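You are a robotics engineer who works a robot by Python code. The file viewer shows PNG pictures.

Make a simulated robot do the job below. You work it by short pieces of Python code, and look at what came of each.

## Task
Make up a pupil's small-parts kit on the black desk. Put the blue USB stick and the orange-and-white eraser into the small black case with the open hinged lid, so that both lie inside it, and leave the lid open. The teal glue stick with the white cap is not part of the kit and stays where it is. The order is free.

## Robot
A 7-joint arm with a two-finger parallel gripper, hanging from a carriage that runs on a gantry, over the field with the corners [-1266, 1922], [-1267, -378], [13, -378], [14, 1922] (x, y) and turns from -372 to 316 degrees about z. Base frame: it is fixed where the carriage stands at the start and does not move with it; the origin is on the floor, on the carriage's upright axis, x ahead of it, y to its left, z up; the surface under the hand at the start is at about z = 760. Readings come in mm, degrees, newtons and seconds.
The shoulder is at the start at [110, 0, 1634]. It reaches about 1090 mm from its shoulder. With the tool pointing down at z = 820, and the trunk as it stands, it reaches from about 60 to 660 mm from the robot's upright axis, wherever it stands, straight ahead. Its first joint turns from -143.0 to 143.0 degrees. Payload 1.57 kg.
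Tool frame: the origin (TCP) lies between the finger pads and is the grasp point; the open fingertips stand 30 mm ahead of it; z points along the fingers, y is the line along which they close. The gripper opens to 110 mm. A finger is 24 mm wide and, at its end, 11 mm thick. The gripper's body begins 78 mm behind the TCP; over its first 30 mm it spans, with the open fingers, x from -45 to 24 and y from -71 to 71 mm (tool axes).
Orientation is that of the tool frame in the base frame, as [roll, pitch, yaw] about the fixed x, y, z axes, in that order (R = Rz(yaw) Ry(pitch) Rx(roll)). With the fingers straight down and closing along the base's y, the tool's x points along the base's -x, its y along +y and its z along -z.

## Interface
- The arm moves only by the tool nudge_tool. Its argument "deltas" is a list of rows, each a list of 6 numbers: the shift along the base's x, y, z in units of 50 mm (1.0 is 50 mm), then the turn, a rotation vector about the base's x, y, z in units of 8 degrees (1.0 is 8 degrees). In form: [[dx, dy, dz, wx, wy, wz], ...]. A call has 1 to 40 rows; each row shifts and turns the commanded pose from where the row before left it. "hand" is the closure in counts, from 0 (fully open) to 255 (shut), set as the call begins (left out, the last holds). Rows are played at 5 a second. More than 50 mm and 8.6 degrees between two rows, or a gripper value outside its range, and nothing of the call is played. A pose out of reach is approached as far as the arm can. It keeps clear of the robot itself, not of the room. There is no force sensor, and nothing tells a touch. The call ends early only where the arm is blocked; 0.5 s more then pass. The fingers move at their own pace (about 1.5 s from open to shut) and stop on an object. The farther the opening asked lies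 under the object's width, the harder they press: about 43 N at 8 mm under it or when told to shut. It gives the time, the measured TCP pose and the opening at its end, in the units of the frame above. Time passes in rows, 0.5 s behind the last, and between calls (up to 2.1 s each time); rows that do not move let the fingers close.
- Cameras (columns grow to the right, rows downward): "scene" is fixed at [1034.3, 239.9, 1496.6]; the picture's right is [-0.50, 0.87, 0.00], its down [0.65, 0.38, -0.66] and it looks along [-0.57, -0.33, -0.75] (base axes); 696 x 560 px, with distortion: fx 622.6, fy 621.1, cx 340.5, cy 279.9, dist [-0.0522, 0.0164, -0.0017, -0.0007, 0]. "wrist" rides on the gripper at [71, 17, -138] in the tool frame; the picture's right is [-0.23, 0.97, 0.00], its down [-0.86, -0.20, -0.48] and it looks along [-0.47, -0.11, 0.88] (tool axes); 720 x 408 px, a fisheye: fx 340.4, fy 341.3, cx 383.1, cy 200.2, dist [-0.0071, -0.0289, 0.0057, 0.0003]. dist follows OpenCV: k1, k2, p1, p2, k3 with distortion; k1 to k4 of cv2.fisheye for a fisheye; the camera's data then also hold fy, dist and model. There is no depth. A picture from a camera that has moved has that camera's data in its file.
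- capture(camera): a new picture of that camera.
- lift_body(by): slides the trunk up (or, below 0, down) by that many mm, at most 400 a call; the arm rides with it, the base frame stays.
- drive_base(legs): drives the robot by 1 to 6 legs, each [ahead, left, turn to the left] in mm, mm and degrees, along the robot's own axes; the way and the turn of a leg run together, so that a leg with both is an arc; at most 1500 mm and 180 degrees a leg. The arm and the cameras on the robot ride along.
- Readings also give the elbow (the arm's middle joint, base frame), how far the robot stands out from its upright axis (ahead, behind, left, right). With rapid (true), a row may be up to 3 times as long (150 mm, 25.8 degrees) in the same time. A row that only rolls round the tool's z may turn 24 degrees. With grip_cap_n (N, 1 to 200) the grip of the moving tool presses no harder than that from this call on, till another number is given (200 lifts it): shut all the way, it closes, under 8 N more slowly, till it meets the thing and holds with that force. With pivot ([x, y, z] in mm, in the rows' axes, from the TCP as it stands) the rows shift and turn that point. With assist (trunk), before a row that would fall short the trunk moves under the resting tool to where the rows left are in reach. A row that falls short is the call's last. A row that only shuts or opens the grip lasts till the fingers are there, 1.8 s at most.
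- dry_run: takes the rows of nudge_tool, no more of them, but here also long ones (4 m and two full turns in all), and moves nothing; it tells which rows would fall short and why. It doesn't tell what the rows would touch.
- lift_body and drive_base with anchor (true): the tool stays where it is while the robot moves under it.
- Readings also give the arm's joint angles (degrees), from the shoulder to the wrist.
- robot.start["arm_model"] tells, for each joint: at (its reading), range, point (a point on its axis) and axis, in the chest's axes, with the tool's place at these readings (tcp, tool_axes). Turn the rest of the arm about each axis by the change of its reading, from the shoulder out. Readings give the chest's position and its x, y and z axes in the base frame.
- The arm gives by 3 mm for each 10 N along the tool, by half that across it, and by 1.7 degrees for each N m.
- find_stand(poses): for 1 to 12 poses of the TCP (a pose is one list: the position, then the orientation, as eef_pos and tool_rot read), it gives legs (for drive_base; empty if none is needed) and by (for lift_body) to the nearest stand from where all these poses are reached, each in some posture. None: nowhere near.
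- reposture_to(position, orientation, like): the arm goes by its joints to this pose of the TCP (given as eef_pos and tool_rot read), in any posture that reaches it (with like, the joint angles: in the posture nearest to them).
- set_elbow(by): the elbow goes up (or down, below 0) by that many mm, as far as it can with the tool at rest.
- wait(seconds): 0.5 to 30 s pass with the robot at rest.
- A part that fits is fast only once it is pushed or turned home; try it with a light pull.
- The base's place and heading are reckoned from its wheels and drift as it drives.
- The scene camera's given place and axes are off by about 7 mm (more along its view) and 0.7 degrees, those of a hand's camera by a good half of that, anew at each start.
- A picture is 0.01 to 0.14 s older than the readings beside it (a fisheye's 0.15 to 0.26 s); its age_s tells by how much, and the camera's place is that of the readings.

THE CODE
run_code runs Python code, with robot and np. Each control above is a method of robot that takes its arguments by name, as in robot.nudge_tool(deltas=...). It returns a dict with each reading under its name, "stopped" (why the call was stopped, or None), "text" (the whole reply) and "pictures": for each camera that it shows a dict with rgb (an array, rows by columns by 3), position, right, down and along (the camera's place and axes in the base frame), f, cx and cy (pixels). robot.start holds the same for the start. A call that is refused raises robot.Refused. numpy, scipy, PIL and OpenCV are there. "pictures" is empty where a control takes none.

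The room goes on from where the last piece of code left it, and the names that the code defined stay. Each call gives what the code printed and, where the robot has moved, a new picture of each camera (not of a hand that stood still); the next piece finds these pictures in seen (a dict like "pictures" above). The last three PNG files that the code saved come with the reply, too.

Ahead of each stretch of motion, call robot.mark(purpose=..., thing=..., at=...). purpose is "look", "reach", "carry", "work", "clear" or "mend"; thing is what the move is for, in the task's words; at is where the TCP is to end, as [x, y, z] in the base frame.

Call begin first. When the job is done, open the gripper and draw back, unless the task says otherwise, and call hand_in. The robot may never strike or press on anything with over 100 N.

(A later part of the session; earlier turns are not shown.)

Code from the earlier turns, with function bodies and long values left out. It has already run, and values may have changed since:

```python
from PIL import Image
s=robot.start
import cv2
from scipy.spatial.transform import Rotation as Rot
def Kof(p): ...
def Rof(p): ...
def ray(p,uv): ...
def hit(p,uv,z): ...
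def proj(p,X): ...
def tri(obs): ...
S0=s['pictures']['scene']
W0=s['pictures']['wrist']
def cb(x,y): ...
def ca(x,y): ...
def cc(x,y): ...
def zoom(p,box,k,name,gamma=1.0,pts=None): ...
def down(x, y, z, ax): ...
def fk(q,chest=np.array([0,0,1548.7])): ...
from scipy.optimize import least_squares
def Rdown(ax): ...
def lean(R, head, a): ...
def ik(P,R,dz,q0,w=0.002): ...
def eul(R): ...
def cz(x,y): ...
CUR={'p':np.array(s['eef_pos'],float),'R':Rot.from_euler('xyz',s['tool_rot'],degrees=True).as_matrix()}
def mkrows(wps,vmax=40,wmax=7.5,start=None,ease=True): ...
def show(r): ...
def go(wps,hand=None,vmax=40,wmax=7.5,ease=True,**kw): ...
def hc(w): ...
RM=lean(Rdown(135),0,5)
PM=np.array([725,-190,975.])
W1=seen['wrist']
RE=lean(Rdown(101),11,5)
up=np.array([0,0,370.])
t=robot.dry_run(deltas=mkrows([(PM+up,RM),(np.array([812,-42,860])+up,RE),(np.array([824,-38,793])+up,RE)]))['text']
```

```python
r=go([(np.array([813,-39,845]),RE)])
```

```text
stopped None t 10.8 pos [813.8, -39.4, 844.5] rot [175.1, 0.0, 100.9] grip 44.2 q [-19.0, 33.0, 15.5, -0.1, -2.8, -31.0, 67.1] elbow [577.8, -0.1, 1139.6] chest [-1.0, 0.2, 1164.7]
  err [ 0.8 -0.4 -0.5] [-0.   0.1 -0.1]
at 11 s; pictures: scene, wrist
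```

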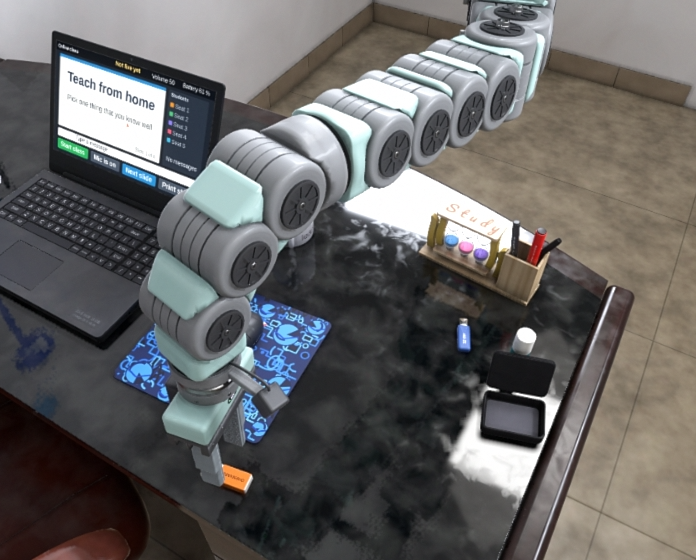

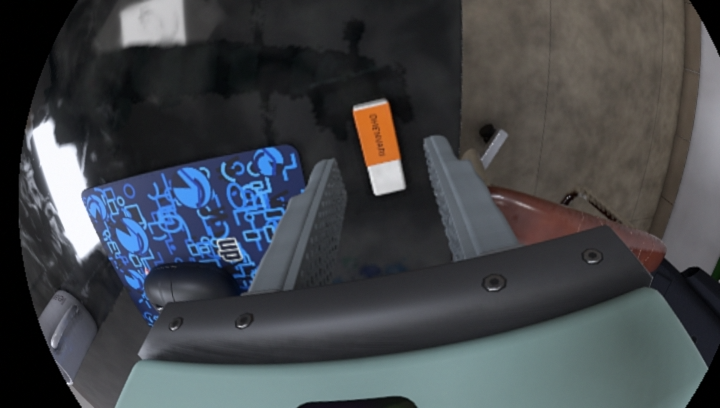

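```python
W2=seen['wrist'];S2=seen['scene'];r2=r
def pose(r): return np.array(r['eef_pos'],float),Rot.from_euler('xyz',r['tool_rot'],degrees=True).as_matrix()
def fingerpolys(p,R,w,L=30):
    out=[]
    for sg in (-1,1):
        a,b=sg*w/2,sg*(w/2+11)
        tip=np.array([[12,a,30],[12,b,30],[-12,b,30],[-12,a,30],[12,a,30]])
        out.append(tip@R.T+p)
        for x,y in ((12,a),(12,b),(-12,a)):
            out.append(np.array([[x,y,30],[x,y,30-L]])@R.T+p)
    return out
p2,R2=pose(r2)
zoom(W2,(290,85,490,235),6,'a.png',0.8,[proj(W2,x) for x in fingerpolys(p2,R2,44.2)])
zoom(S2,(170,400,290,510),9,'b.png',0.7,[proj(S2,x) for x in fingerpolys(p2,R2,44.2)])
p0,R0=pose(s)
zoom(W0,(230,105,560,260),4,'c.png',0.8,[proj(W0,x) for x in fingerpolys(p0,R0,109.9)])
for W,(p,R) in ((W0,(p0,R0)),(W2,(p2,R2))):
    print(np.round(R.T@(W['position']-p),2), np.round(R.T@Rof(W),4).tolist())
```

```text
[  71.4   16.1 -139.2] [[-0.2274, -0.8551, -0.4659], [0.9738, -0.2008, -0.1069], [-0.0021, -0.478, 0.8784]]
[  71.    15.8 -138.4] [[-0.2289, -0.8543, -0.4667], [0.9735, -0.2017, -0.1083], [-0.0016, -0.479, 0.8778]]
at 11 s; pictures: a.png, b.png, c.png
```

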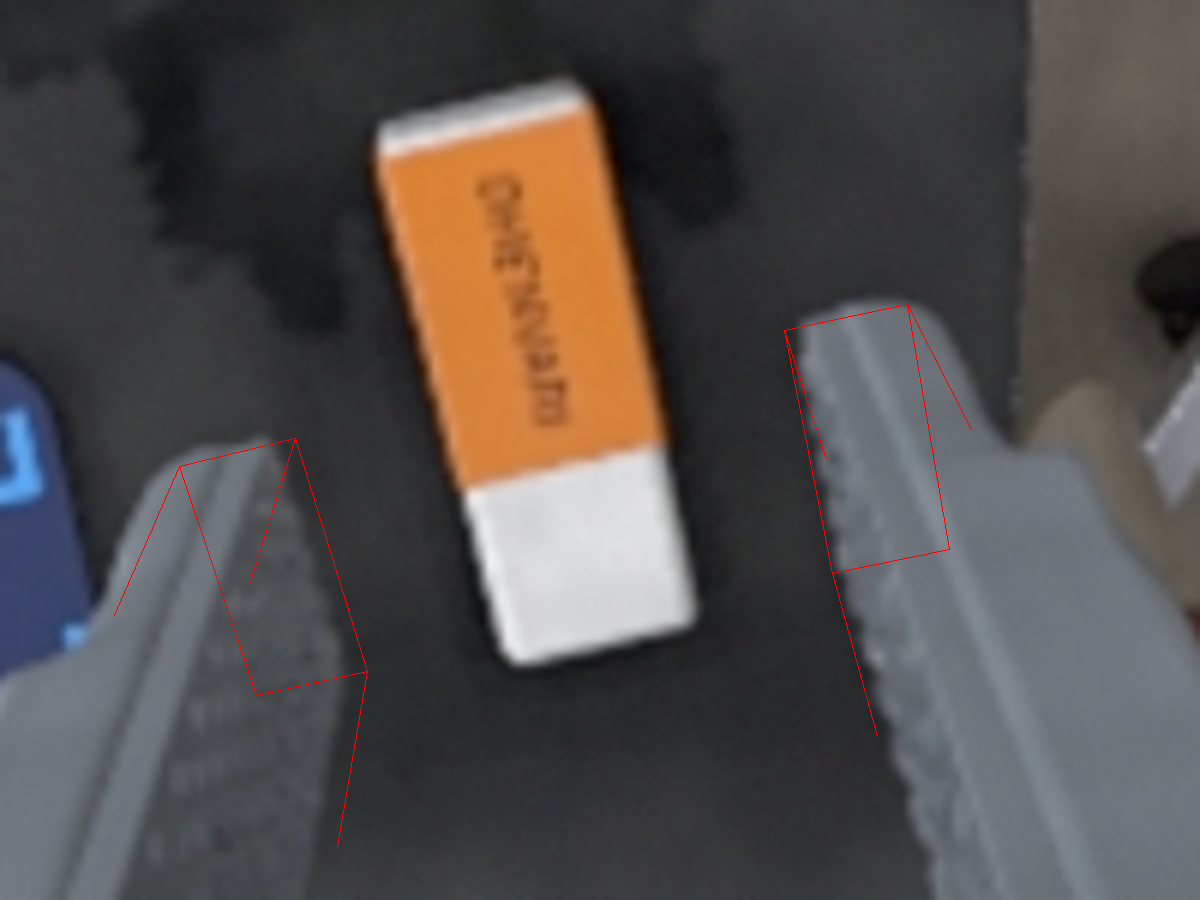

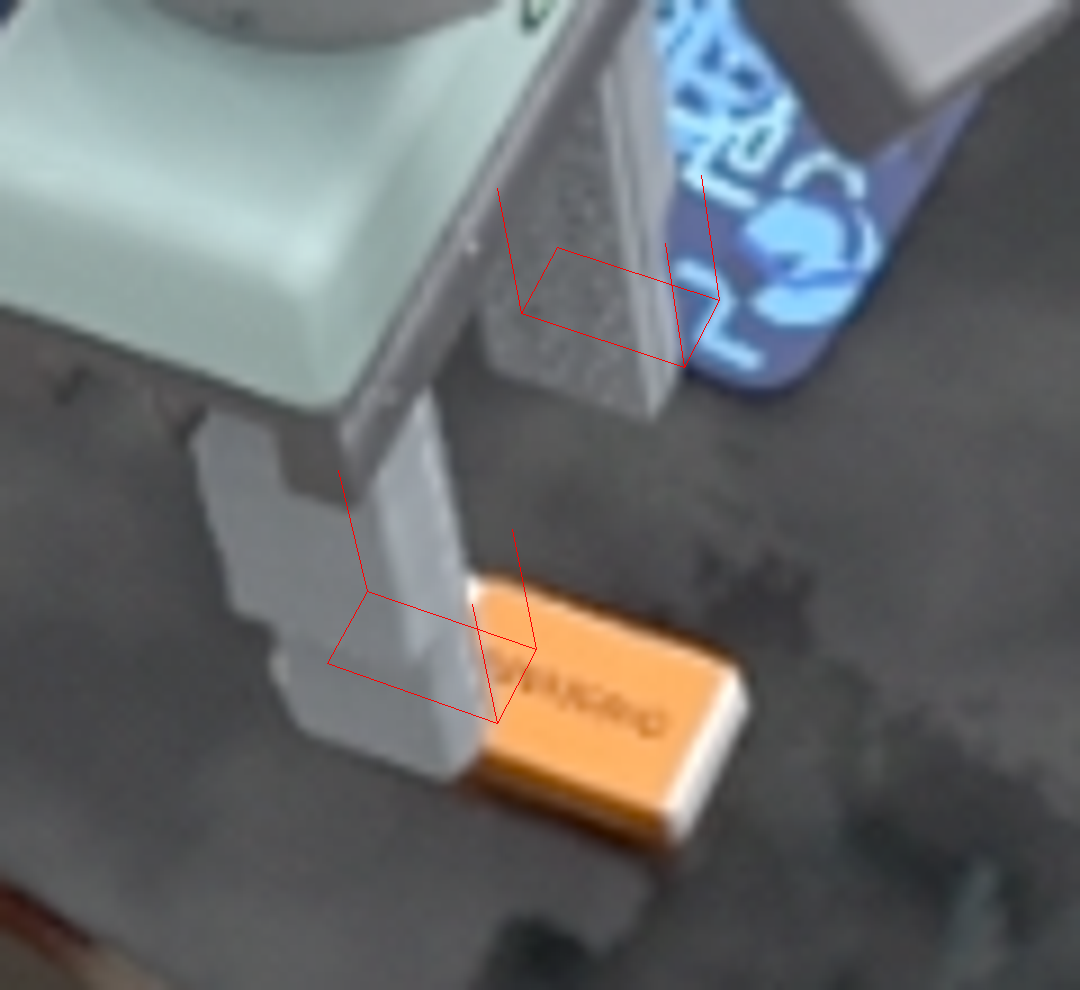

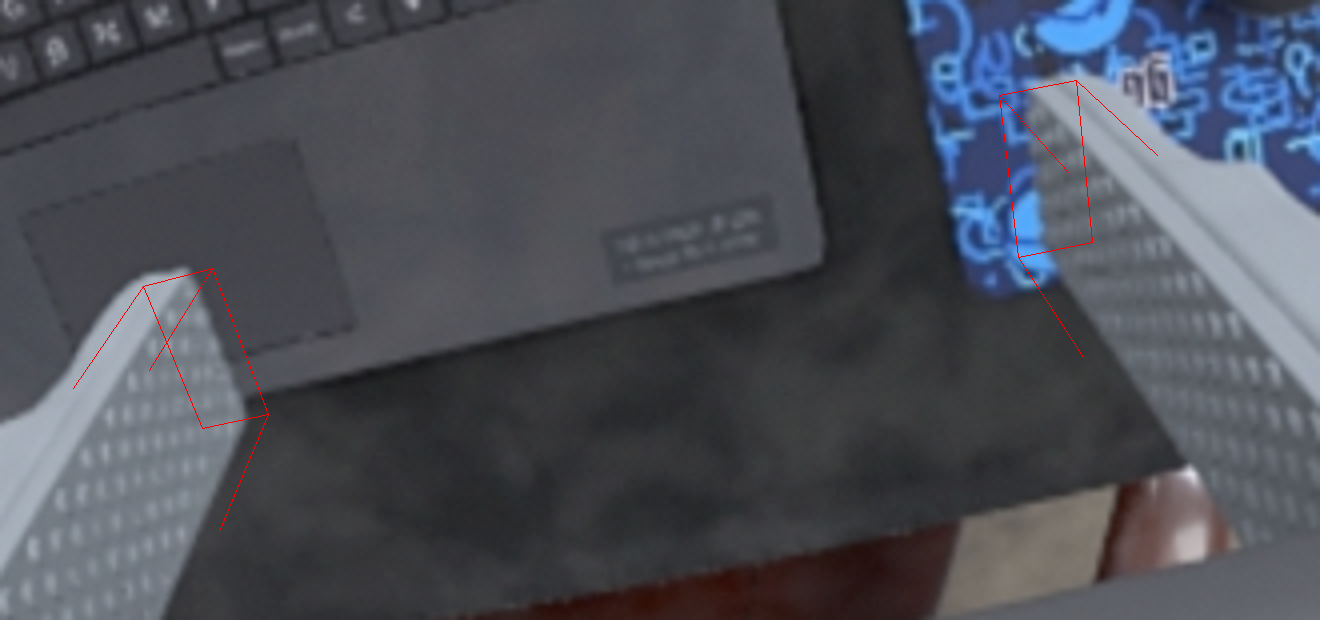

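```python
def rect(p,x0,x1,y0,y1,z,res=0.5):
    xs=np.arange(x0,x1,res);ys=np.arange(y0,y1,res)
    X,Y=np.meshgrid(xs,ys,indexing='ij')   # rows: x, cols: y
    uv=proj(p,np.c_[X.ravel(),Y.ravel(),np.full(X.size,z)]).reshape(*X.shape,2).astype(np.float32)
    return cv2.remap(p['rgb'],uv[...,0],uv[...,1],cv2.INTER_CUBIC)
box=(520,800,-310,0)
RS={n:rect(p,*box,760) for n,p in dict(S0=S0,W0=W0,W1=W1,W2=W2).items()}
Image.fromarray(np.vstack([np.hstack([RS['S0'],RS['W0']]),np.hstack([RS['W1'],RS['W2']])])).save('a.png')
```

```text
at 11 s; pictures: a.png
```

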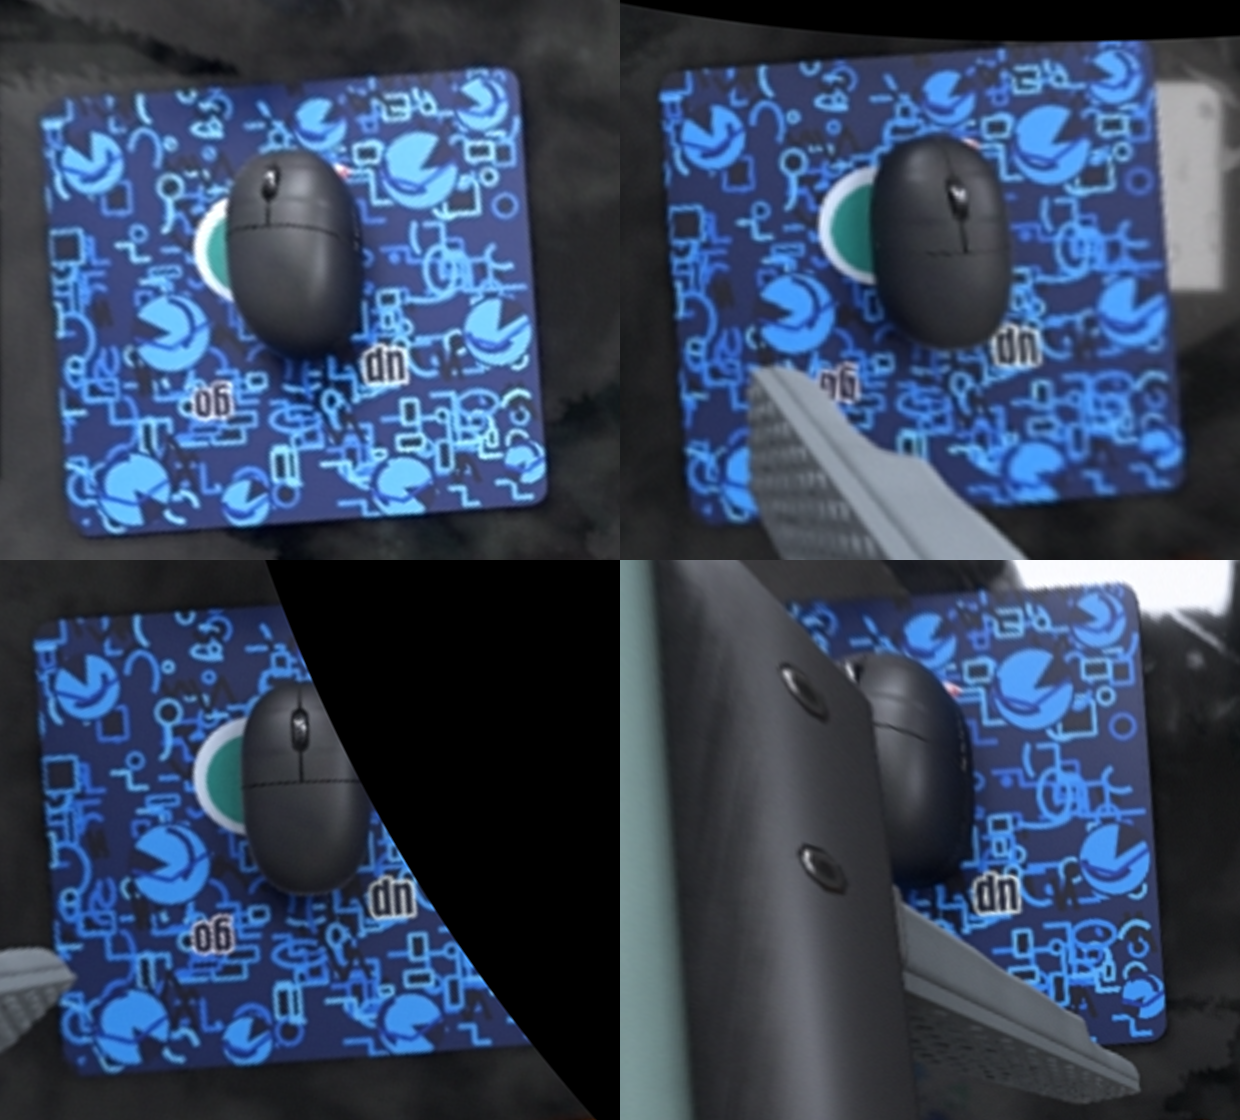

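```python
def g(a): return a[...,1].astype(np.float32)*.5+a[...,2].astype(np.float32)*.5
def r2w(i,j,box=box,res=.5,z=760): return np.array([box[0]+i*res,box[2]+j*res,z])
def subpix(m,i,j):
    def o(a,b,c): 
        d=a-2*b+c; return 0 if d==0 else .5*(a-c)/d
    return i+o(m[i-1,j],m[i,j],m[i+1,j]), j+o(m[i,j-1],m[i,j],m[i,j+1])
PICS=dict(S0=S0,W0=W0,W1=W1,W2=W2)
tracks=[];h=20;sr=40
GS={k:g(v) for k,v in RS.items()}
for i in range(115,500,30):
  for j in range(80,520,30):
    if 125<i<385 and 205<j<385: continue
    t=GS['S0'][i-h:i+h+1,j-h:j+h+1]
    tr={'S0':proj(S0,r2w(i,j))[0]}
    for k in ('W0','W1','W2'):
        i0,j0=max(i-h-sr,0),max(j-h-sr,0)
        m=cv2.matchTemplate(GS[k][i0:i+h+sr+1,j0:j+h+sr+1],t,cv2.TM_CCOEFF_NORMED)
        a,b=np.unravel_index(m.argmax(),m.shape)
        if m.max()>0.82 and 0<a<m.shape[0]-1 and 0<b<m.shape[1]-1:
            a,b=subpix(m,a,b); tr[k]=proj(PICS[k],r2w(i0+a+h,j0+b+h))[0]
    if len(tr)>1: tracks.append(tr)
print(len(tracks),{k:sum(k in t for t in tracks) for k in PICS})
# nominal mount
MP=np.array([71.2,16.0,-138.8]);MR=(Rot.from_matrix([R0.T@Rof(W0),R2.T@Rof(W2)]).mean()).as_matrix()
def fixW(p,x):
    R=Rof(p);q=dict(p);q['position']=p['position']+R@MR.T@x[:3]
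    Rn=R@Rot.from_rotvec(np.radians(x[3:6])).as_matrix()
    q['right'],q['down'],q['along']=Rn.T;return q
def fixS(p,x):
    R=Rof(p);q=dict(p);q['position']=p['position']+x[:3]
    Rn=R@Rot.from_rotvec(np.radians(x[3:6])).as_matrix()
    q['right'],q['down'],q['along']=Rn.T;return q
def zc(box,k): return lambda x,y:(box[0]+(x+.5)/k-.5,box[1]+(y+.5)/k-.5)
za=zc((290,85),6);zb=zc((170,400),9);zcc=zc((230,105),4);zs=zc((0,0),6)
WT=dict(W0);WT['position']=MP;WT['right'],WT['down'],WT['along']=MR.T
# fingertip inner corners: (camera, side, x sign, width, pixel)
FW=[(-1,1,44.2,za(270,436)),(-1,-1,44.2,za(343,655)),(1,1,44.2,za(798,320)),
    (-1,1,109.9,zcc(192,266)),(-1,-1,109.9,zcc(249,412)),(1,1,109.9,zcc(1028,86)),(1,-1,109.9,zcc(1043,248))]
FS=[(p2,R2,-1,1,44.2,zb(655,421)),(p2,R2,-1,-1,44.2,zb(492,368)),(p0,R0,-1,-1,109.9,zs(298,810)),(p0,R0,-1,1,109.9,zs(374,757))]
def res(x,verbose=False):
    xw,xs,zp,e=x[:6],x[6:12],x[12],x[13]
    jit={k:x[14+6*i:20+6*i] for i,k in enumerate(('W0','W1','W2'))}
    C={k:(fixS(p,xs) if k[0]=='S' else fixW(p,xw+jit[k])) for k,p in PICS.items()}
    out=[]
    X=np.array([hit(C['S0'],t['S0'],zp) for t in tracks])
    for k in ('W0','W1','W2'):
        idx=[i for i,t in enumerate(tracks) if k in t]
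        d=proj(C[k],X[idx])-np.array([tracks[i][k] for i in idx]);out.append(d.ravel()/0.7)
        if verbose: print(k,np.sqrt((d**2).mean()))
    wt=fixW(WT,xw)
    d=np.array([proj(wt,[sx*11.5,sg*(w/2+e),30])[0]-uv for sg,sx,w,uv in FW]);out.append(d.ravel()/0.8)
    if verbose: print(d)
    d=np.array([proj(C['S0'],p+R@[sx*11.5,sg*(w/2+e),30])[0]-uv for p,R,sg,sx,w,uv in FS]);out.append(d.ravel()/0.8)
    if verbose: print(d)
    out+= [xw[:3]/3,xw[3:]/.4,xs[:3]/7,xs[3:]/.7,[e/1.]]
    for k in jit: out+=[jit[k][:3]/.5,jit[k][3:]/.1]
    return np.concatenate(out)
x0=np.zeros(32);x0[12]=760
sol=least_squares(res,x0,loss='soft_l1',x_scale=np.r_[[1,1,1,.1,.1,.1]*2,1,1,[1,1,1,.1,.1,.1]*3])
np.set_printoptions(precision=2)
res(sol.x,True);print(sol.x[:14]);print(np.sqrt(np.diag(np.linalg.inv(sol.jac.T@sol.jac)))[:14]);print(sol.x[14:].reshape(3,6))
```

```text
147 {'S0': 147, 'W0': 131, 'W1': 96, 'W2': 37}
W0 0.11532514827218153
W1 0.1339771443343665
W2 0.18455956777036672
[[ 0.34 -0.06]
 [ 0.25  2.15]
 [ 0.4  -0.06]
 [-0.36  0.15]
 [-0.38  0.08]
 [-0.79 -0.48]
 [-0.05 -0.16]]
[[-0.6   0.47]
 [ 0.26  0.52]
 [-0.36  0.09]
 [ 0.19  0.07]]
[ -3.46  -0.67   7.2   -0.11   0.02  -0.15  -4.36   3.28   6.43   0.28
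  -0.04  -0.11 763.11   0.79]
[0.63 0.43 0.93 0.17 0.12 0.11 1.62 1.61 1.94 0.11 0.12 0.09 1.02 0.3 ]
[[ 0.19 -0.04  0.07  0.09 -0.03  0.06]
 [-1.04  0.11  0.39 -0.1   0.13  0.02]
 [ 0.36  0.17 -0.17  0.03 -0.02 -0.05]]
at 11 s; pictures: none, as the robot has not moved
```

```python
XW=sol.x[:6].copy();XS=sol.x[6:12].copy()
cS=fixS(S0,XS);cW2=fixW(W2,XW+sol.x[26:32]);cW1=fixW(W1,XW+sol.x[20:26])
z1=zc((470,0),10)
print('sleeve edge -x',tri([(cS,cb(352,273)),(cW2,za(463,492)),(cW1,z1(412,300))]))
print('sleeve edge +x',tri([(cS,cb(296,400)),(cW2,za(665,445)),(cW1,z1(578,392))]))
print('sleeve end -x',tri([(cS,cb(562,345)),(cW2,za(376,160))]))
print('sleeve end +x',tri([(cS,cb(511,477)),(cW2,za(595,103)),(cW1,z1(708,100))]))
E={n:hit(cW2,za(*q),771) for n,q in dict(a=(376,160),b=(595,103),c=(698,625),d=(510,668),m1=(463,492),m2=(665,445),t1=(380,145),t2=(588,92)).items()}
for n,v in E.items(): print(n,v)
print('w',np.linalg.norm(E['a']-E['b']),np.linalg.norm(E['m1']-E['m2']),np.linalg.norm(E['c']-E['d']))
ax=(E['a']+E['b']-E['m1']-E['m2']);print(np.degrees(np.arctan2(ax[1],ax[0])))
ax=(E['t1']+E['t2']-E['c']-E['d'])/2;print(np.degrees(np.arctan2(ax[1],ax[0])),np.linalg.norm(ax),(E['t1']+E['t2']+E['c']+E['d'])/4)
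print('side bottom',hit(cW1,z1(360,275),760),hit(cS,cb(290,432),760))
for n,q in dict(oBL=(160,600),oBR=(648,690),oFR=(630,992),oFL=(128,903),iFL=(158,893),iFR=(600,975)).items(): print(n,hit(cS,cz(*q),778))
for n,q in dict(fBL=(178,666),fBR=(595,745)).items(): print(n,hit(cS,cz(*q),762))
for n,q in dict(u1=(213,515),u2=(217,640),u3=(190,540),u4=(241,540)).items(): print(n,hit(cS,ca(*q),768))
```

```text
sleeve edge -x (array([808.49, -54.01, 773.27]), [0.38165283398132555, 0.350016422375136, 0.5832391456225171])
sleeve edge +x (array([829.81, -49.49, 773.08]), [1.0391192966447769, 0.7195396201683972, 0.33998266936167015])
sleeve end -x (array([801.63, -17.47, 774.32]), [0.5779412357763443, 0.5779412357763082])
sleeve end +x (array([823.26, -12.99, 772.66]), [0.5961827712024849, 0.5667161694177781, 0.40145212221345106])
a [801.34 -17.66 771.  ]
b [823.93 -13.08 771.  ]
c [833.69 -72.94 771.  ]
d [812.21 -76.65 771.  ]
m1 [808.17 -54.94 771.  ]
m2 [830.3  -51.03 771.  ]
t1 [801.85 -16.12 771.  ]
t2 [823.25 -11.89 771.  ]
w 23.04903181460107 22.4701359516379 21.79274625053627
99.95920678853378
99.70829136913147 61.67642544444075 [817.75 -44.4  771.  ]
side bottom [808.03 -52.87 760.  ] [830.61 -51.27 760.  ]
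oBL [546.54 188.43 778.  ]
oBR [522.19 266.26 778.  ]
oFR [577.56 281.39 778.  ]
oFL [602.73 205.21 778.  ]
iFL [598.61 208.77 778.  ]
iFR [577.05 276.2  778.  ]
fBL [546.68 194.81 762.  ]
fBR [525.88 262.28 762.  ]
u1 [439.36 113.15 768.  ]
u2 [491.88 136.8  768.  ]
u3 [454.67 110.33 768.  ]
u4 [445.12 126.83 768.  ]
at 11 s; pictures: none, as the robot has not moved
```

```python
RE=lean(Rdown(100),10,4)
tip=np.array([817.8,-43.6,766.3])
PG=tip-30*RE[:,2];print(PG)
t=robot.dry_run(deltas=mkrows([(PG,RE)],vmax=15))['text'];print(t)
if t.startswith('every'):
    robot.mark(purpose='reach',thing='orange-and-white eraser',at=[float(v) for v in PG])
    r=go([(PG,RE)],hand=hc(36),vmax=15)
    r3=r
```

```text
[815.74 -43.96 796.23]
every row is in reach
stopped None t 12.4 pos [816.4, -43.3, 793.4] rot [176.1, -0.2, 99.7] grip 35.6 q [-11.4, 31.1, 10.6, 0.2, 0.3, -30.1, 70.5] elbow [581.8, -10.8, 1100.7] chest [-1.1, 0.5, 1164.7]
  err [ 0.66  0.66 -2.83] [ 0.18  0.13 -0.3 ]
at 12 s; pictures: scene, wrist
```

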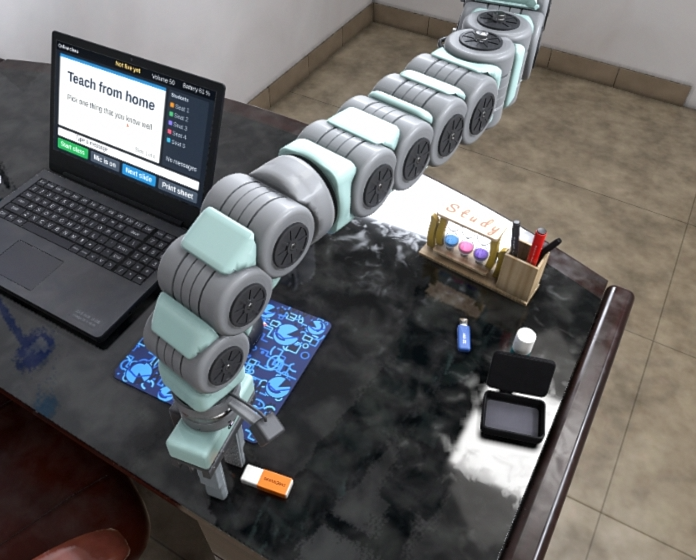

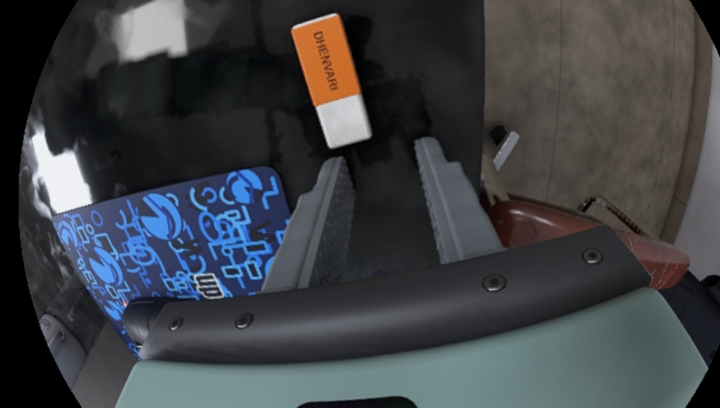

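```python
W3=seen['wrist'];S3=seen['scene']
print(r3['text'])
c=robot.capture(camera='wrist');print(c['text']);W3b=c['pictures']['wrist']
print(W3['position'],W3b['position'])
zoom(W3b,(270,0,470,200),5,'a.png',0.8)
zoom(S3,(190,420,310,520),9,'b.png',0.7)
for q,ch in ((r2['joint angles'],r2['chest position']),(r3['joint angles'],r3['chest position'])):
    print(fk(np.array(q),np.array(ch))[0])
qa,qb=np.array(r2['joint angles']),np.array(r3['joint angles'])
for u in np.linspace(0,1,6): print(u,fk(qa+(qb-qa)*u,np.array(r3['chest position']))[0])
```

```text
time: 12.4
eef_pos: [816.4, -43.3, 793.4]
tool_rot: [176.1, -0.2, 99.7]
grip_width: 35.6
joint angles: [-11.4, 31.1, 10.6, 0.2, 0.3, -30.1, 70.5]
elbow: [581.8, -10.8, 1100.7]
joints allow a turn about the tool's z of: [100.0, -250.0]
trunk travel left (down, up): [-111.0, 484.0]
robot x, y, heading: [-3.0, 1.6, -0.1]
stands out: [870.0, 140.0, 100.0, 100.0]
chest position: [-1.1, 0.5, 1164.7]
chest axes: [[1.0, 0.0, -0.0001], [0.0, 1.0, 0.0003], [0.0001, -0.0003, 1.0]]
taken
[810.2  29.  932.6] [810.2  29.  932.6]
[804.87 -56.14 833.89]
[808.43 -62.53 786.85]
0.0 [804.77 -55.84 833.89]
0.2 [806.41 -57.71 825.22]
0.4 [807.6  -59.34 816.15]
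0.6000000000000001 [808.34 -60.69 806.71]
0.8 [808.61 -61.76 796.93]
1.0 [808.43 -62.53 786.85]
at 12 s; pictures: a.png, b.png
```

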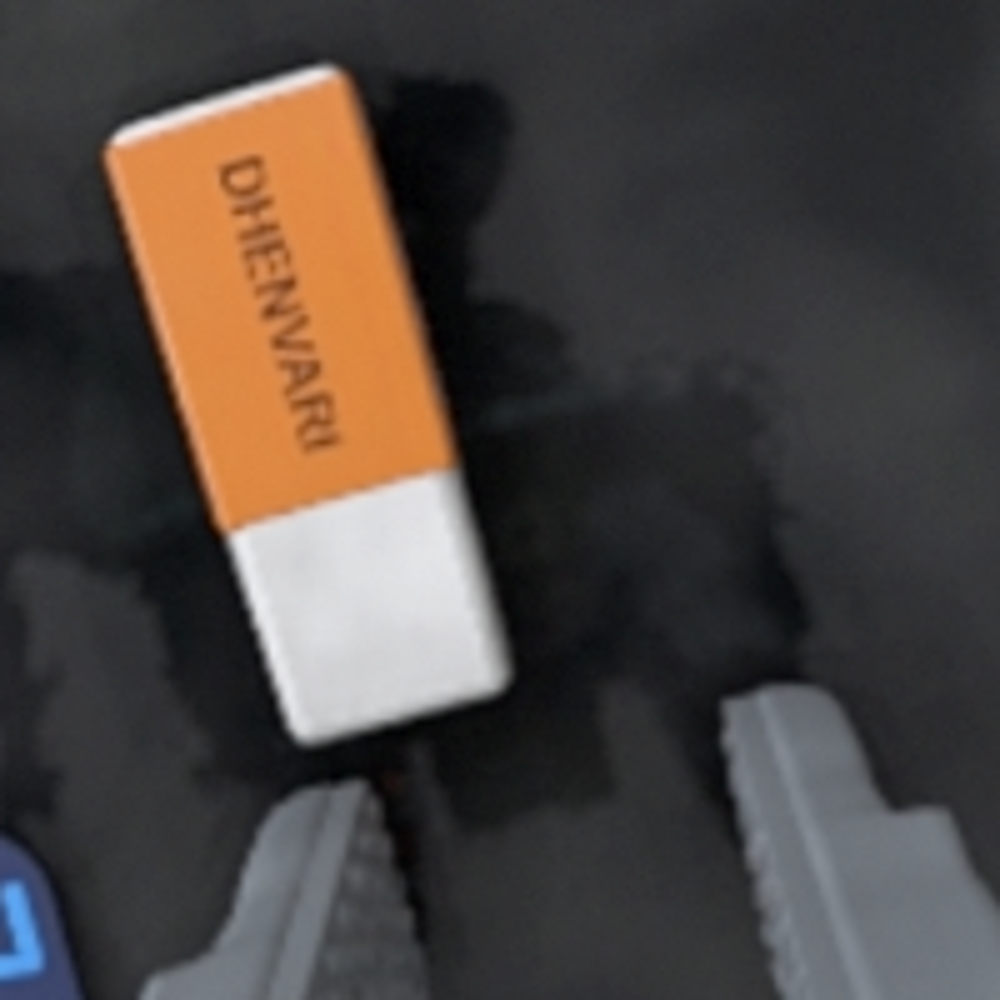

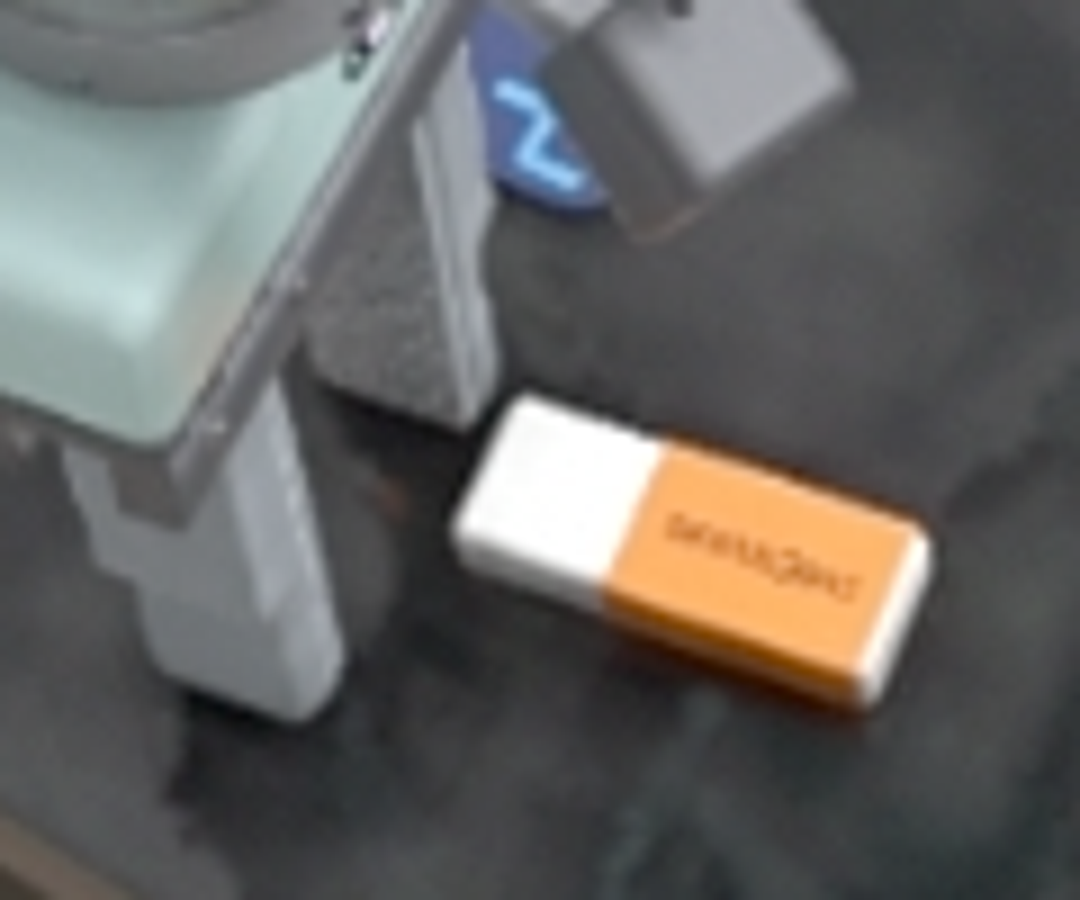

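```python
cW3=fixW(W3b,XW);cS3=fixS(S3,XS)
za=zc((270,0),5);zb=zc((190,420),9)
print(tri([(cS3,zb(668,440)),(cW3,za(226,535))]),tri([(cS3,zb(606,585)),(cW3,za(447,472))]))
print(tri([(cS3,zb(913,520)),(cW3,za(106,155))]),tri([(cS3,zb(856,675)),(cW3,za(342,72))]))
E={n:hit(cW3,za(*q),772.5) for n,q in dict(a=(106,155),b=(345,72),c=(508,690),d=(297,750),m1=(226,535),m2=(450,472),t1=(108,138),t2=(336,60)).items()}
print('w',np.linalg.norm(E['a']-E['b']),np.linalg.norm(E['m1']-E['m2']),np.linalg.norm(E['c']-E['d']))
ax=(E['a']+E['b']-E['m1']-E['m2']);print(np.degrees(np.arctan2(ax[1],ax[0])))
ax=(E['t1']+E['t2']-E['c']-E['d'])/2;print(np.degrees(np.arctan2(ax[1],ax[0])),np.linalg.norm(ax),(E['t1']+E['t2']+E['c']+E['d'])/4)
```

```text
(array([789.3 ,  -3.89, 778.85]), [1.1366185559011475, 1.1366185559011681]) (array([808.71,  -1.47, 771.72]), [1.1524113861706942, 1.1524113861705954])
(array([782.73,  31.28, 780.84]), [0.7131178385071676, 0.7131178385070147]) (array([802.93,  35.79, 776.21]), [1.317141696938606, 1.317141696938701])
w 22.028563466955884 21.137115035983566 20.766207066882632
100.62280960824455
100.60652600793745 60.23287043949478 [796.5    6.11 772.5 ]
at 12 s; pictures: none, as the robot has not moved
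```

```python
ZP=sol.x[12]
REF=g(rect(cS,*box,ZP))
def padloc(W):
    c=fixW(W,XW);G=g(rect(c,*box,ZP));X=[];U=[];h=20;sr=16
    for i in range(90,490,20):
      for j in range(80,520,20):
        if 105<i<365 and 205<j<385: continue
        t=REF[i-h:i+h+1,j-h:j+h+1]
        i0,j0=i-h-sr,j-h-sr
        m=cv2.matchTemplate(G[i0:i+h+sr+1,j0:j+h+sr+1],t,cv2.TM_CCOEFF_NORMED)
        a,b=np.unravel_index(m.argmax(),m.shape)
        if m.max()>0.85 and 0<a<m.shape[0]-1 and 0<b<m.shape[1]-1:
            a,b=subpix(m,a,b);X.append(r2w(i,j,z=ZP));U.append(proj(c,r2w(i0+a+h,j0+b+h,z=ZP))[0])
    X=np.array(X);U=np.array(U)
    o=least_squares(lambda x:np.r_[(proj(fixS(c,x),X)-U).ravel()/.4,x[:3]/2,x[3:]/.25],np.zeros(6),loss='soft_l1')
    print(len(X),o.x,np.sqrt((o.fun[:-6]**2).mean())*.4)
    return fixS(c,o.x),o.x
l3,d3=padloc(W3b);l2,d2=padloc(W2)
for z in (771,772.5):
  E={n:hit(l3,za(*q),z) for n,q in dict(a=(106,155),b=(345,72),c=(508,690),d=(297,750),m1=(226,535),m2=(450,472),t1=(108,138),t2=(336,60)).items()}
  ax=(E['t1']+E['t2']-E['c']-E['d'])/2;print(np.degrees(np.arctan2(ax[1],ax[0])),np.linalg.norm(ax),np.linalg.norm(E['a']-E['b']),(E['t1']+E['t2']+E['c']+E['d'])/4)
```

```text
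121 [ 0.42 -2.67  2.43 -0.02  0.26  0.2 ] 0.1239253551370923
122 [ 0.2   1.15  0.52 -0.05  0.03 -0.13] 0.07909645801526204
100.53769566907879 61.7635024788169 22.564766276583704 [797.43   2.86 771.  ]
100.53769566907884 61.17257599290459 22.348876349586256 [797.56   3.06 772.5 ]
at 12 s; pictures: none, as the robot has not moved
```

```python
RE=lean(Rdown(100.5),10.5,4)
tip=np.array([797.5,3.0,766.3]);PG=tip-30*RE[:,2];print(PG)
wp=[(np.array([815.0,-44.5,812]),RE),(np.array([808,-25,819]),RE),(PG+[0,0,18],RE)]
print(robot.dry_run(deltas=mkrows(wp,vmax=5))['text'])
robot.mark(purpose='mend',thing='orange-and-white eraser',at=[float(v) for v in PG])
r4=go(wp,hand=hc(42),vmax=5)
```

```text
[795.44   2.62 796.23]
every row is in reach
stopped None t 16.0 pos [796.4, 1.5, 813.6] rot [176.0, -0.2, 100.3] grip 41.4 q [-30.5, 32.9, 20.9, -0.5, -4.2, -30.3, 68.3] elbow [563.7, 41.3, 1119.6] chest [0.1, 0.1, 1154.2]
  err [ 0.96 -1.12 -0.63] [ 0.2   0.04 -0.2 ]
at 16 s; pictures: scene, wrist
```

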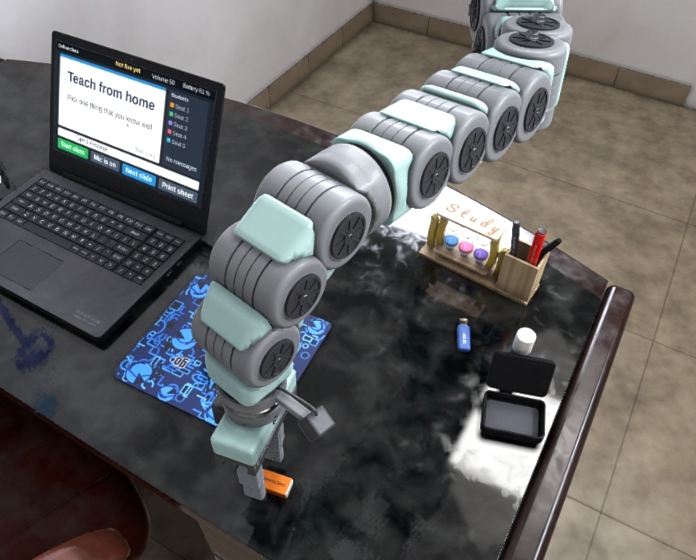

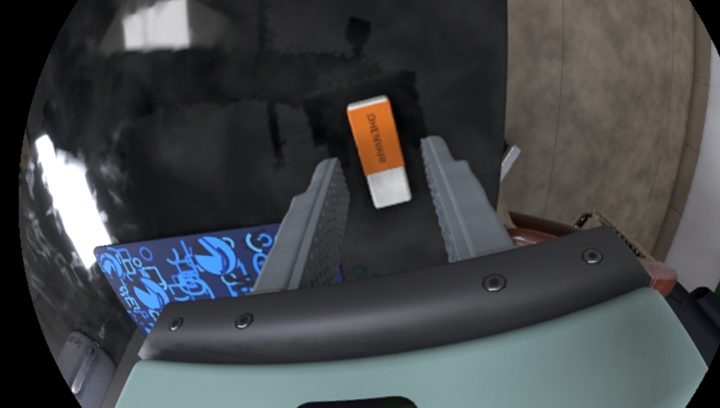

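```python
W4=seen['wrist']
l4,d4=padloc(W4)
def blob(W,box,cond):
    a=W['rgb'][box[1]:box[3],box[0]:box[2]].astype(int)
    m=cond(a).astype(np.uint8)
    n,lab,st,_=cv2.connectedComponentsWithStats(m);k=1+st[1:,4].argmax()
    ys,xs=np.nonzero(lab==k);return np.c_[xs+box[0],ys+box[1]]
def rectfit(c,px,z):
    X=np.array([hit(c,u,z)[:2] for u in cv2.convexHull(px.astype(np.float32)).reshape(-1,2)],np.float32)
    (cx,cy),(w,h),a=cv2.minAreaRect(X)
    if w<h: w,h,a=h,w,a+90
    return np.array([cx,cy]),w,h,a%180
px=blob(W4,(340,90,416,215),lambda a:(a[...,0]>150))
print(rectfit(l4,px,772.5),rectfit(fixW(W4,XW),px,772.5))
WTc=fixW(WT,XW)
def tcp_from_cam(c):
    R=Rof(c)@Rof(WTc).T; return c['position']-R@WTc['position'],R
pp,RR=tcp_from_cam(l4);print(pp,eul(RR),CUR['p'])
pp,RR=tcp_from_cam(l3);print(pp,eul(RR))
pp,RR=tcp_from_cam(l2);print(pp,eul(RR))
```

```text
70 [-0.08 -3.04 -0.18  0.1   0.19  0.24] 0.11418784155994924
(array([796.96,   4.04]), 61.495487213134766, 22.09714126586914, 100.1526746749878) (array([796.31,   6.71]), 61.60661315917969, 22.129465103149414, 100.27280235290527)
[795.92   0.5  813.3 ] [175.78  -0.18 100.32] [795.44   2.62 814.23]
[816.71 -44.36 795.18] [175.89  -0.21  99.82]
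[813.82 -38.64 844.66] [175.17   0.08 100.98]
at 16 s; pictures: none, as the robot has not moved
```

```python
PG=np.array([794.8,4.0,796.8])
r5=go([(PG,RE)],vmax=4)
c=robot.capture(camera='wrist')['pictures']['wrist']
px=blob(c,(330,80,420,235),lambda a:(a[...,0]>150))
ctr,L,Wd,A=rectfit(fixW(c,XW),px,772.5);print(ctr,L,Wd,A)
p5,R5=pose(r5);off=R5.T@(np.r_[ctr,772.5]-p5);print('in tool',off)
if abs(off[1])<4 and abs(off[0])<8 and L>55:
    r6=robot.nudge_tool(deltas=[[0]*6],hand=255,grip_cap_n=20);show(r6)
```

```text
stopped None t 17.6 pos [794.1, 2.4, 796.4] rot [176.1, -0.3, 100.3] grip 41.4 q [-30.6, 32.6, 21.0, -1.0, -3.6, -29.5, 68.4] elbow [565.6, 42.1, 1109.8] chest [-0.0, -0.1, 1154.2]
  err [-0.7 -1.6 -0.4] [ 0.28  0.15 -0.2 ]
[795.45   5.82] 61.001678466796875 21.775190353393555 99.790696144104
in tool [ 3.    0.3  23.99]
stopped None t 19.3 pos [795.1, 3.0, 795.5] rot [176.1, -0.3, 100.3] grip 21.5 q [-30.3, 32.6, 20.8, -0.9, -3.5, -29.5, 68.5] elbow [565.4, 37.9, 1110.0] chest [0.1, -0.0, 1154.2]
at 19 s; pictures: scene, wrist
```

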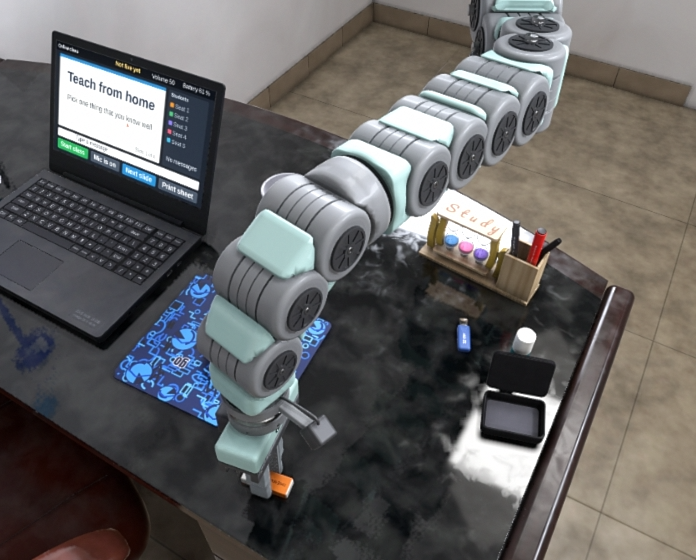

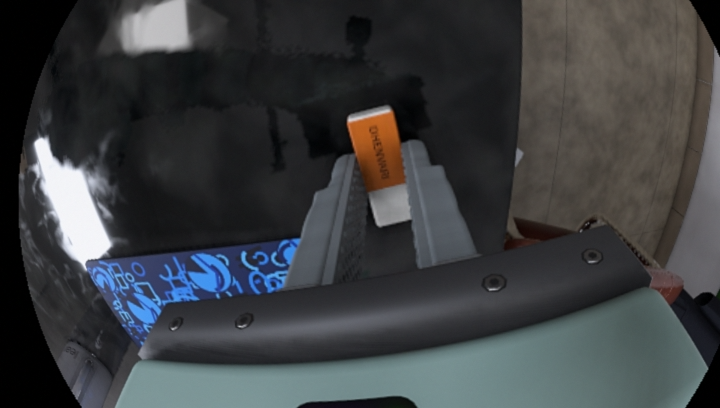

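```python
W6=seen['wrist']
def camat(p,R):
    c=dict(WTc);c['position']=p+R@WTc['position'];c['right'],c['down'],c['along']=(R@Rof(WTc)).T;return c
CC=np.array([[546.5,188.4,778],[522.2,266.3,778],[577.6,281.4,778],[602.7,205.2,778]])
RC=Rdown(108)
for P in ([600,200,860],[605,205,870],[610,210,865],[600,215,860]):
    print(P,proj(camat(np.array(P,float),RC),CC).round().tolist())
PM2=np.array([700,105,885.]);RM2=lean(Rdown(104),10,2)
wp=[(PG+[-4,3,30],RE),(np.array([765,35,866.]),RE),(PM2,RM2)]
print(robot.dry_run(deltas=mkrows(wp,vmax=25))['text'])
dn=np.array([0,0,-320.])
print(robot.dry_run(deltas=mkrows(wp+[(PM2+dn,RM2),(np.array([605,205,865])+dn,RC),(np.array([575,240,805])+dn,RC)],vmax=45))['text'])
```

```text
[600, 200, 860] [[303.0, 148.0], [269.0, 31.0], [358.0, 9.0], [388.0, 129.0]]
[605, 205, 870] [[299.0, 149.0], [266.0, 39.0], [351.0, 17.0], [380.0, 131.0]]
[610, 210, 865] [[291.0, 158.0], [256.0, 46.0], [341.0, 24.0], [372.0, 140.0]]
[600, 215, 860] [[303.0, 168.0], [268.0, 54.0], [356.0, 32.0], [386.0, 151.0]]
would fall short: row 9, 10 (row 9: joint 3, 6 at its end (1 is at the shoulder); short by 4.0 mm and 0.0 degrees; the last pose is in reach with the trunk moved by -50.0 mm; with assist the robot looks for a place from which the rows are in reach)
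would fall short: row 6, 8, 9 (row 6: joint 3, 6 at its end (1 is at the shoulder); short by 14.0 mm and 1.0 degrees; another posture of the arm reaches the last pose; with assist the robot looks for a place from which the rows are in reach)
at 19 s; pictures: scene, wrist
```

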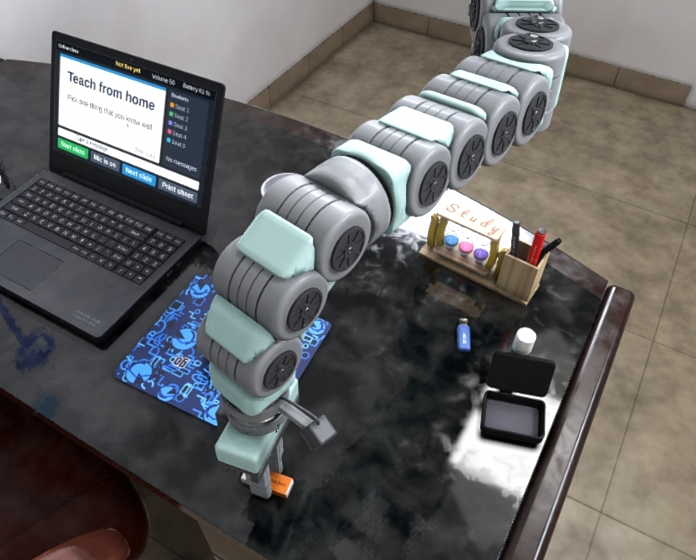

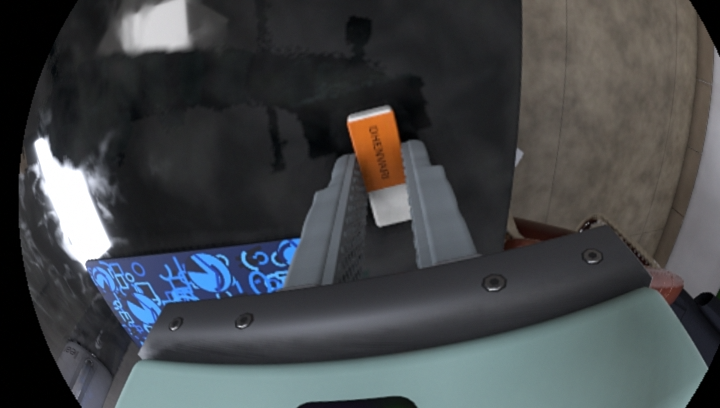

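```python
for d in (160,200,240):
    dn=np.array([0,0,-d])
    wp=[(np.array([605,205,865])+dn,RC),(np.array([575,240,805])+dn,RC),(np.array([550,232,805])+dn,RC)]
    print(d,robot.dry_run(deltas=mkrows(wp,vmax=25))['text'])
```

```text
160 would fall short: row 6, 7, 8, 9, 10, 11, 12 (row 6: joint 3, 6 at its end (1 is at the shoulder); short by 11.0 mm and 0.0 degrees; another posture of the arm reaches the last pose; with assist the robot looks for a place from which the rows are in reach)
200 every row is in reach
240 every row is in reach
at 19 s; pictures: scene, wrist
```

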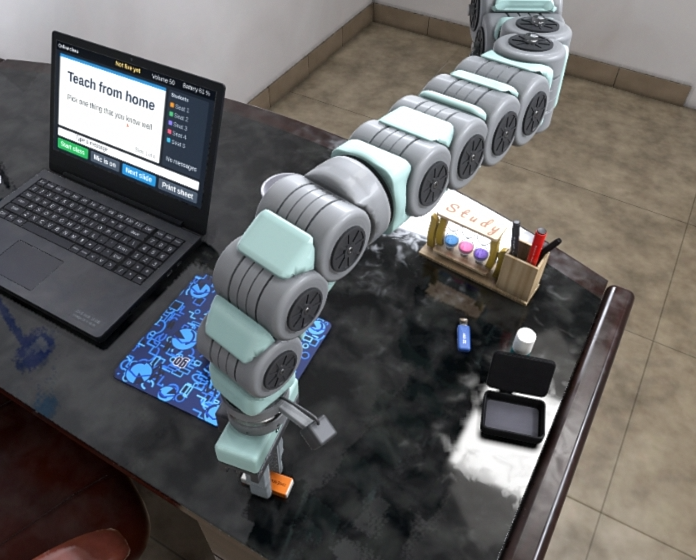

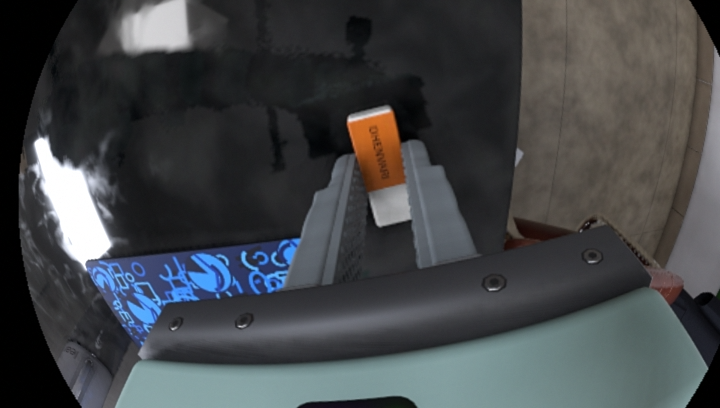

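```python
robot.mark(purpose='carry',thing='orange-and-white eraser',at=[575,239,808])
r7=robot.lift_body(by=110);show(r7)
CUR['p']=CUR['p']+[0,0,110]
W7=robot.capture(camera='wrist')['pictures']['wrist']
PM2=np.array([712,92,888.])
t=robot.dry_run(deltas=mkrows([(PM2,RM2)],vmax=25))['text'];print(t)
if r7['grip_width']>18 and t.startswith('every'):
    r8=go([(PM2,RM2)],vmax=25)
    dn=np.array([0,0,-190.])
    print(robot.dry_run(deltas=mkrows([(PM2+dn,RM2),(np.array([603,208,868])+dn,RC),(np.array([575,240,805])+dn,RC)],vmax=25))['text'])
```

```text
stopped None t 21.3 pos [796.3, 3.4, 904.8] rot [176.1, -0.3, 100.2] grip 21.5 q [-30.6, 31.7, 20.9, 0.3, -1.8, -30.4, 68.5] elbow [564.3, 40.4, 1209.1] chest [0.4, -0.2, 1263.7]
every row is in reach
stopped None t 23.7 pos [713.4, 91.0, 886.8] rot [178.4, 0.1, 103.8] grip 21.2 q [-60.2, 37.5, 36.3, -4.6, -21.4, -26.0, 69.3] elbow [502.0, 113.1, 1237.2] chest [-0.0, -0.6, 1260.1]
  err [ 1.4 -1.  -1.2] [-0.06  0.39 -0.2 ]
every row is in reach
at 24 s; pictures: scene, wrist
```

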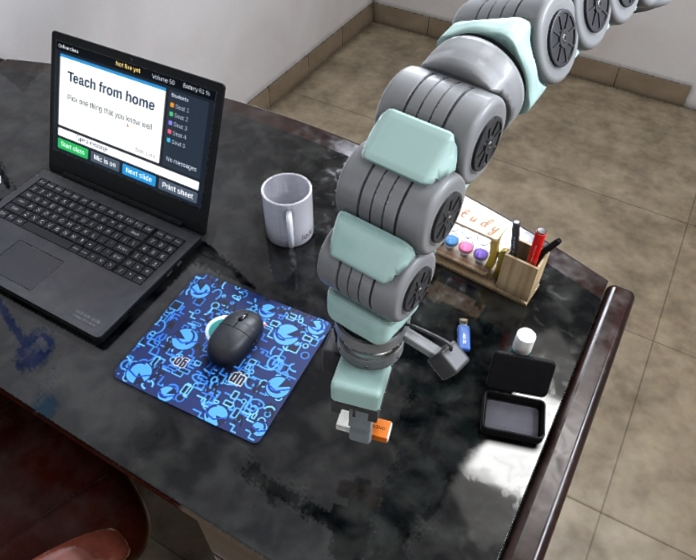

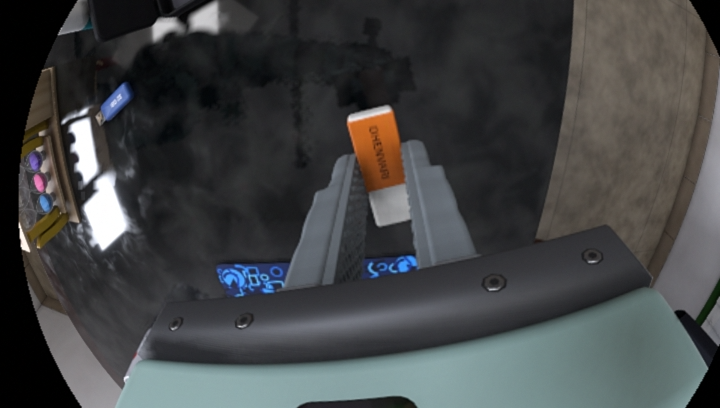

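```python
W8=seen['wrist'];S8=seen['scene']
r9=robot.lift_body(by=195,anchor=True);show(r9)
wp=[(np.array([600,210,866.]),RC)]
t=robot.dry_run(deltas=mkrows(wp,vmax=22))['text'];print(t)
if r9['stopped'] is None and t.startswith('every'):
    r10=go(wp,vmax=22)
```

```text
stopped None t 24.1 pos [713.4, 91.1, 886.8] rot [178.4, 0.1, 103.8] grip 21.2 q [-60.2, 37.5, 36.3, -4.6, -21.4, -26.0, 69.3] elbow [502.0, 113.1, 1237.2] chest [0.1, -0.6, 1260.1]
would fall short: row 2, 3, 4, 5, 6, 7, 8, 9 (row 2: joint 2, 3 at its end (1 is at the shoulder); short by 21.0 mm and 1.0 degrees; the last pose is in reach with the trunk moved by 100.0 mm; with assist the robot looks for a place from which the rows are in reach)
at 24 s; pictures: scene, wrist
```

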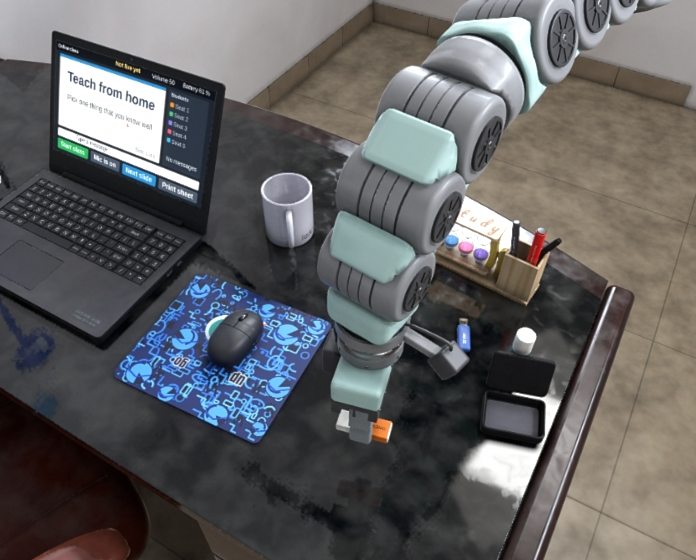

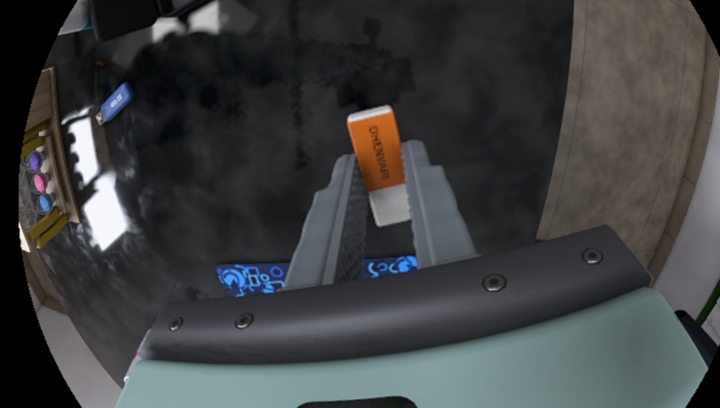

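```python
print(r9['text'])
for d in (20,50):
    print(robot.dry_run(deltas=mkrows([(PM2+[0,0,-d],RM2)],vmax=10))['text'])
```

```text
time: 24.1
eef_pos: [713.4, 91.1, 886.8]
tool_rot: [178.4, 0.1, 103.8]
grip_width: 21.2
joint angles: [-60.2, 37.5, 36.3, -4.6, -21.4, -26.0, 69.3]
elbow: [502.0, 113.1, 1237.2]
out of reach, approached as far as the arm can: row 1
trunk travel left (down, up): [-199.0, 396.0]
robot x, y, heading: [-3.0, 1.6, -0.1]
stands out: [771.0, 140.0, 245.0, 104.0]
chest position: [0.1, -0.6, 1260.1]
chest axes: [[1.0, 0.0, 0.0], [0.0, 1.0, 0.0], [0.0, 0.0, 1.0]]
every row is in reach
every row is in reach
at 24 s; pictures: scene, wrist
```

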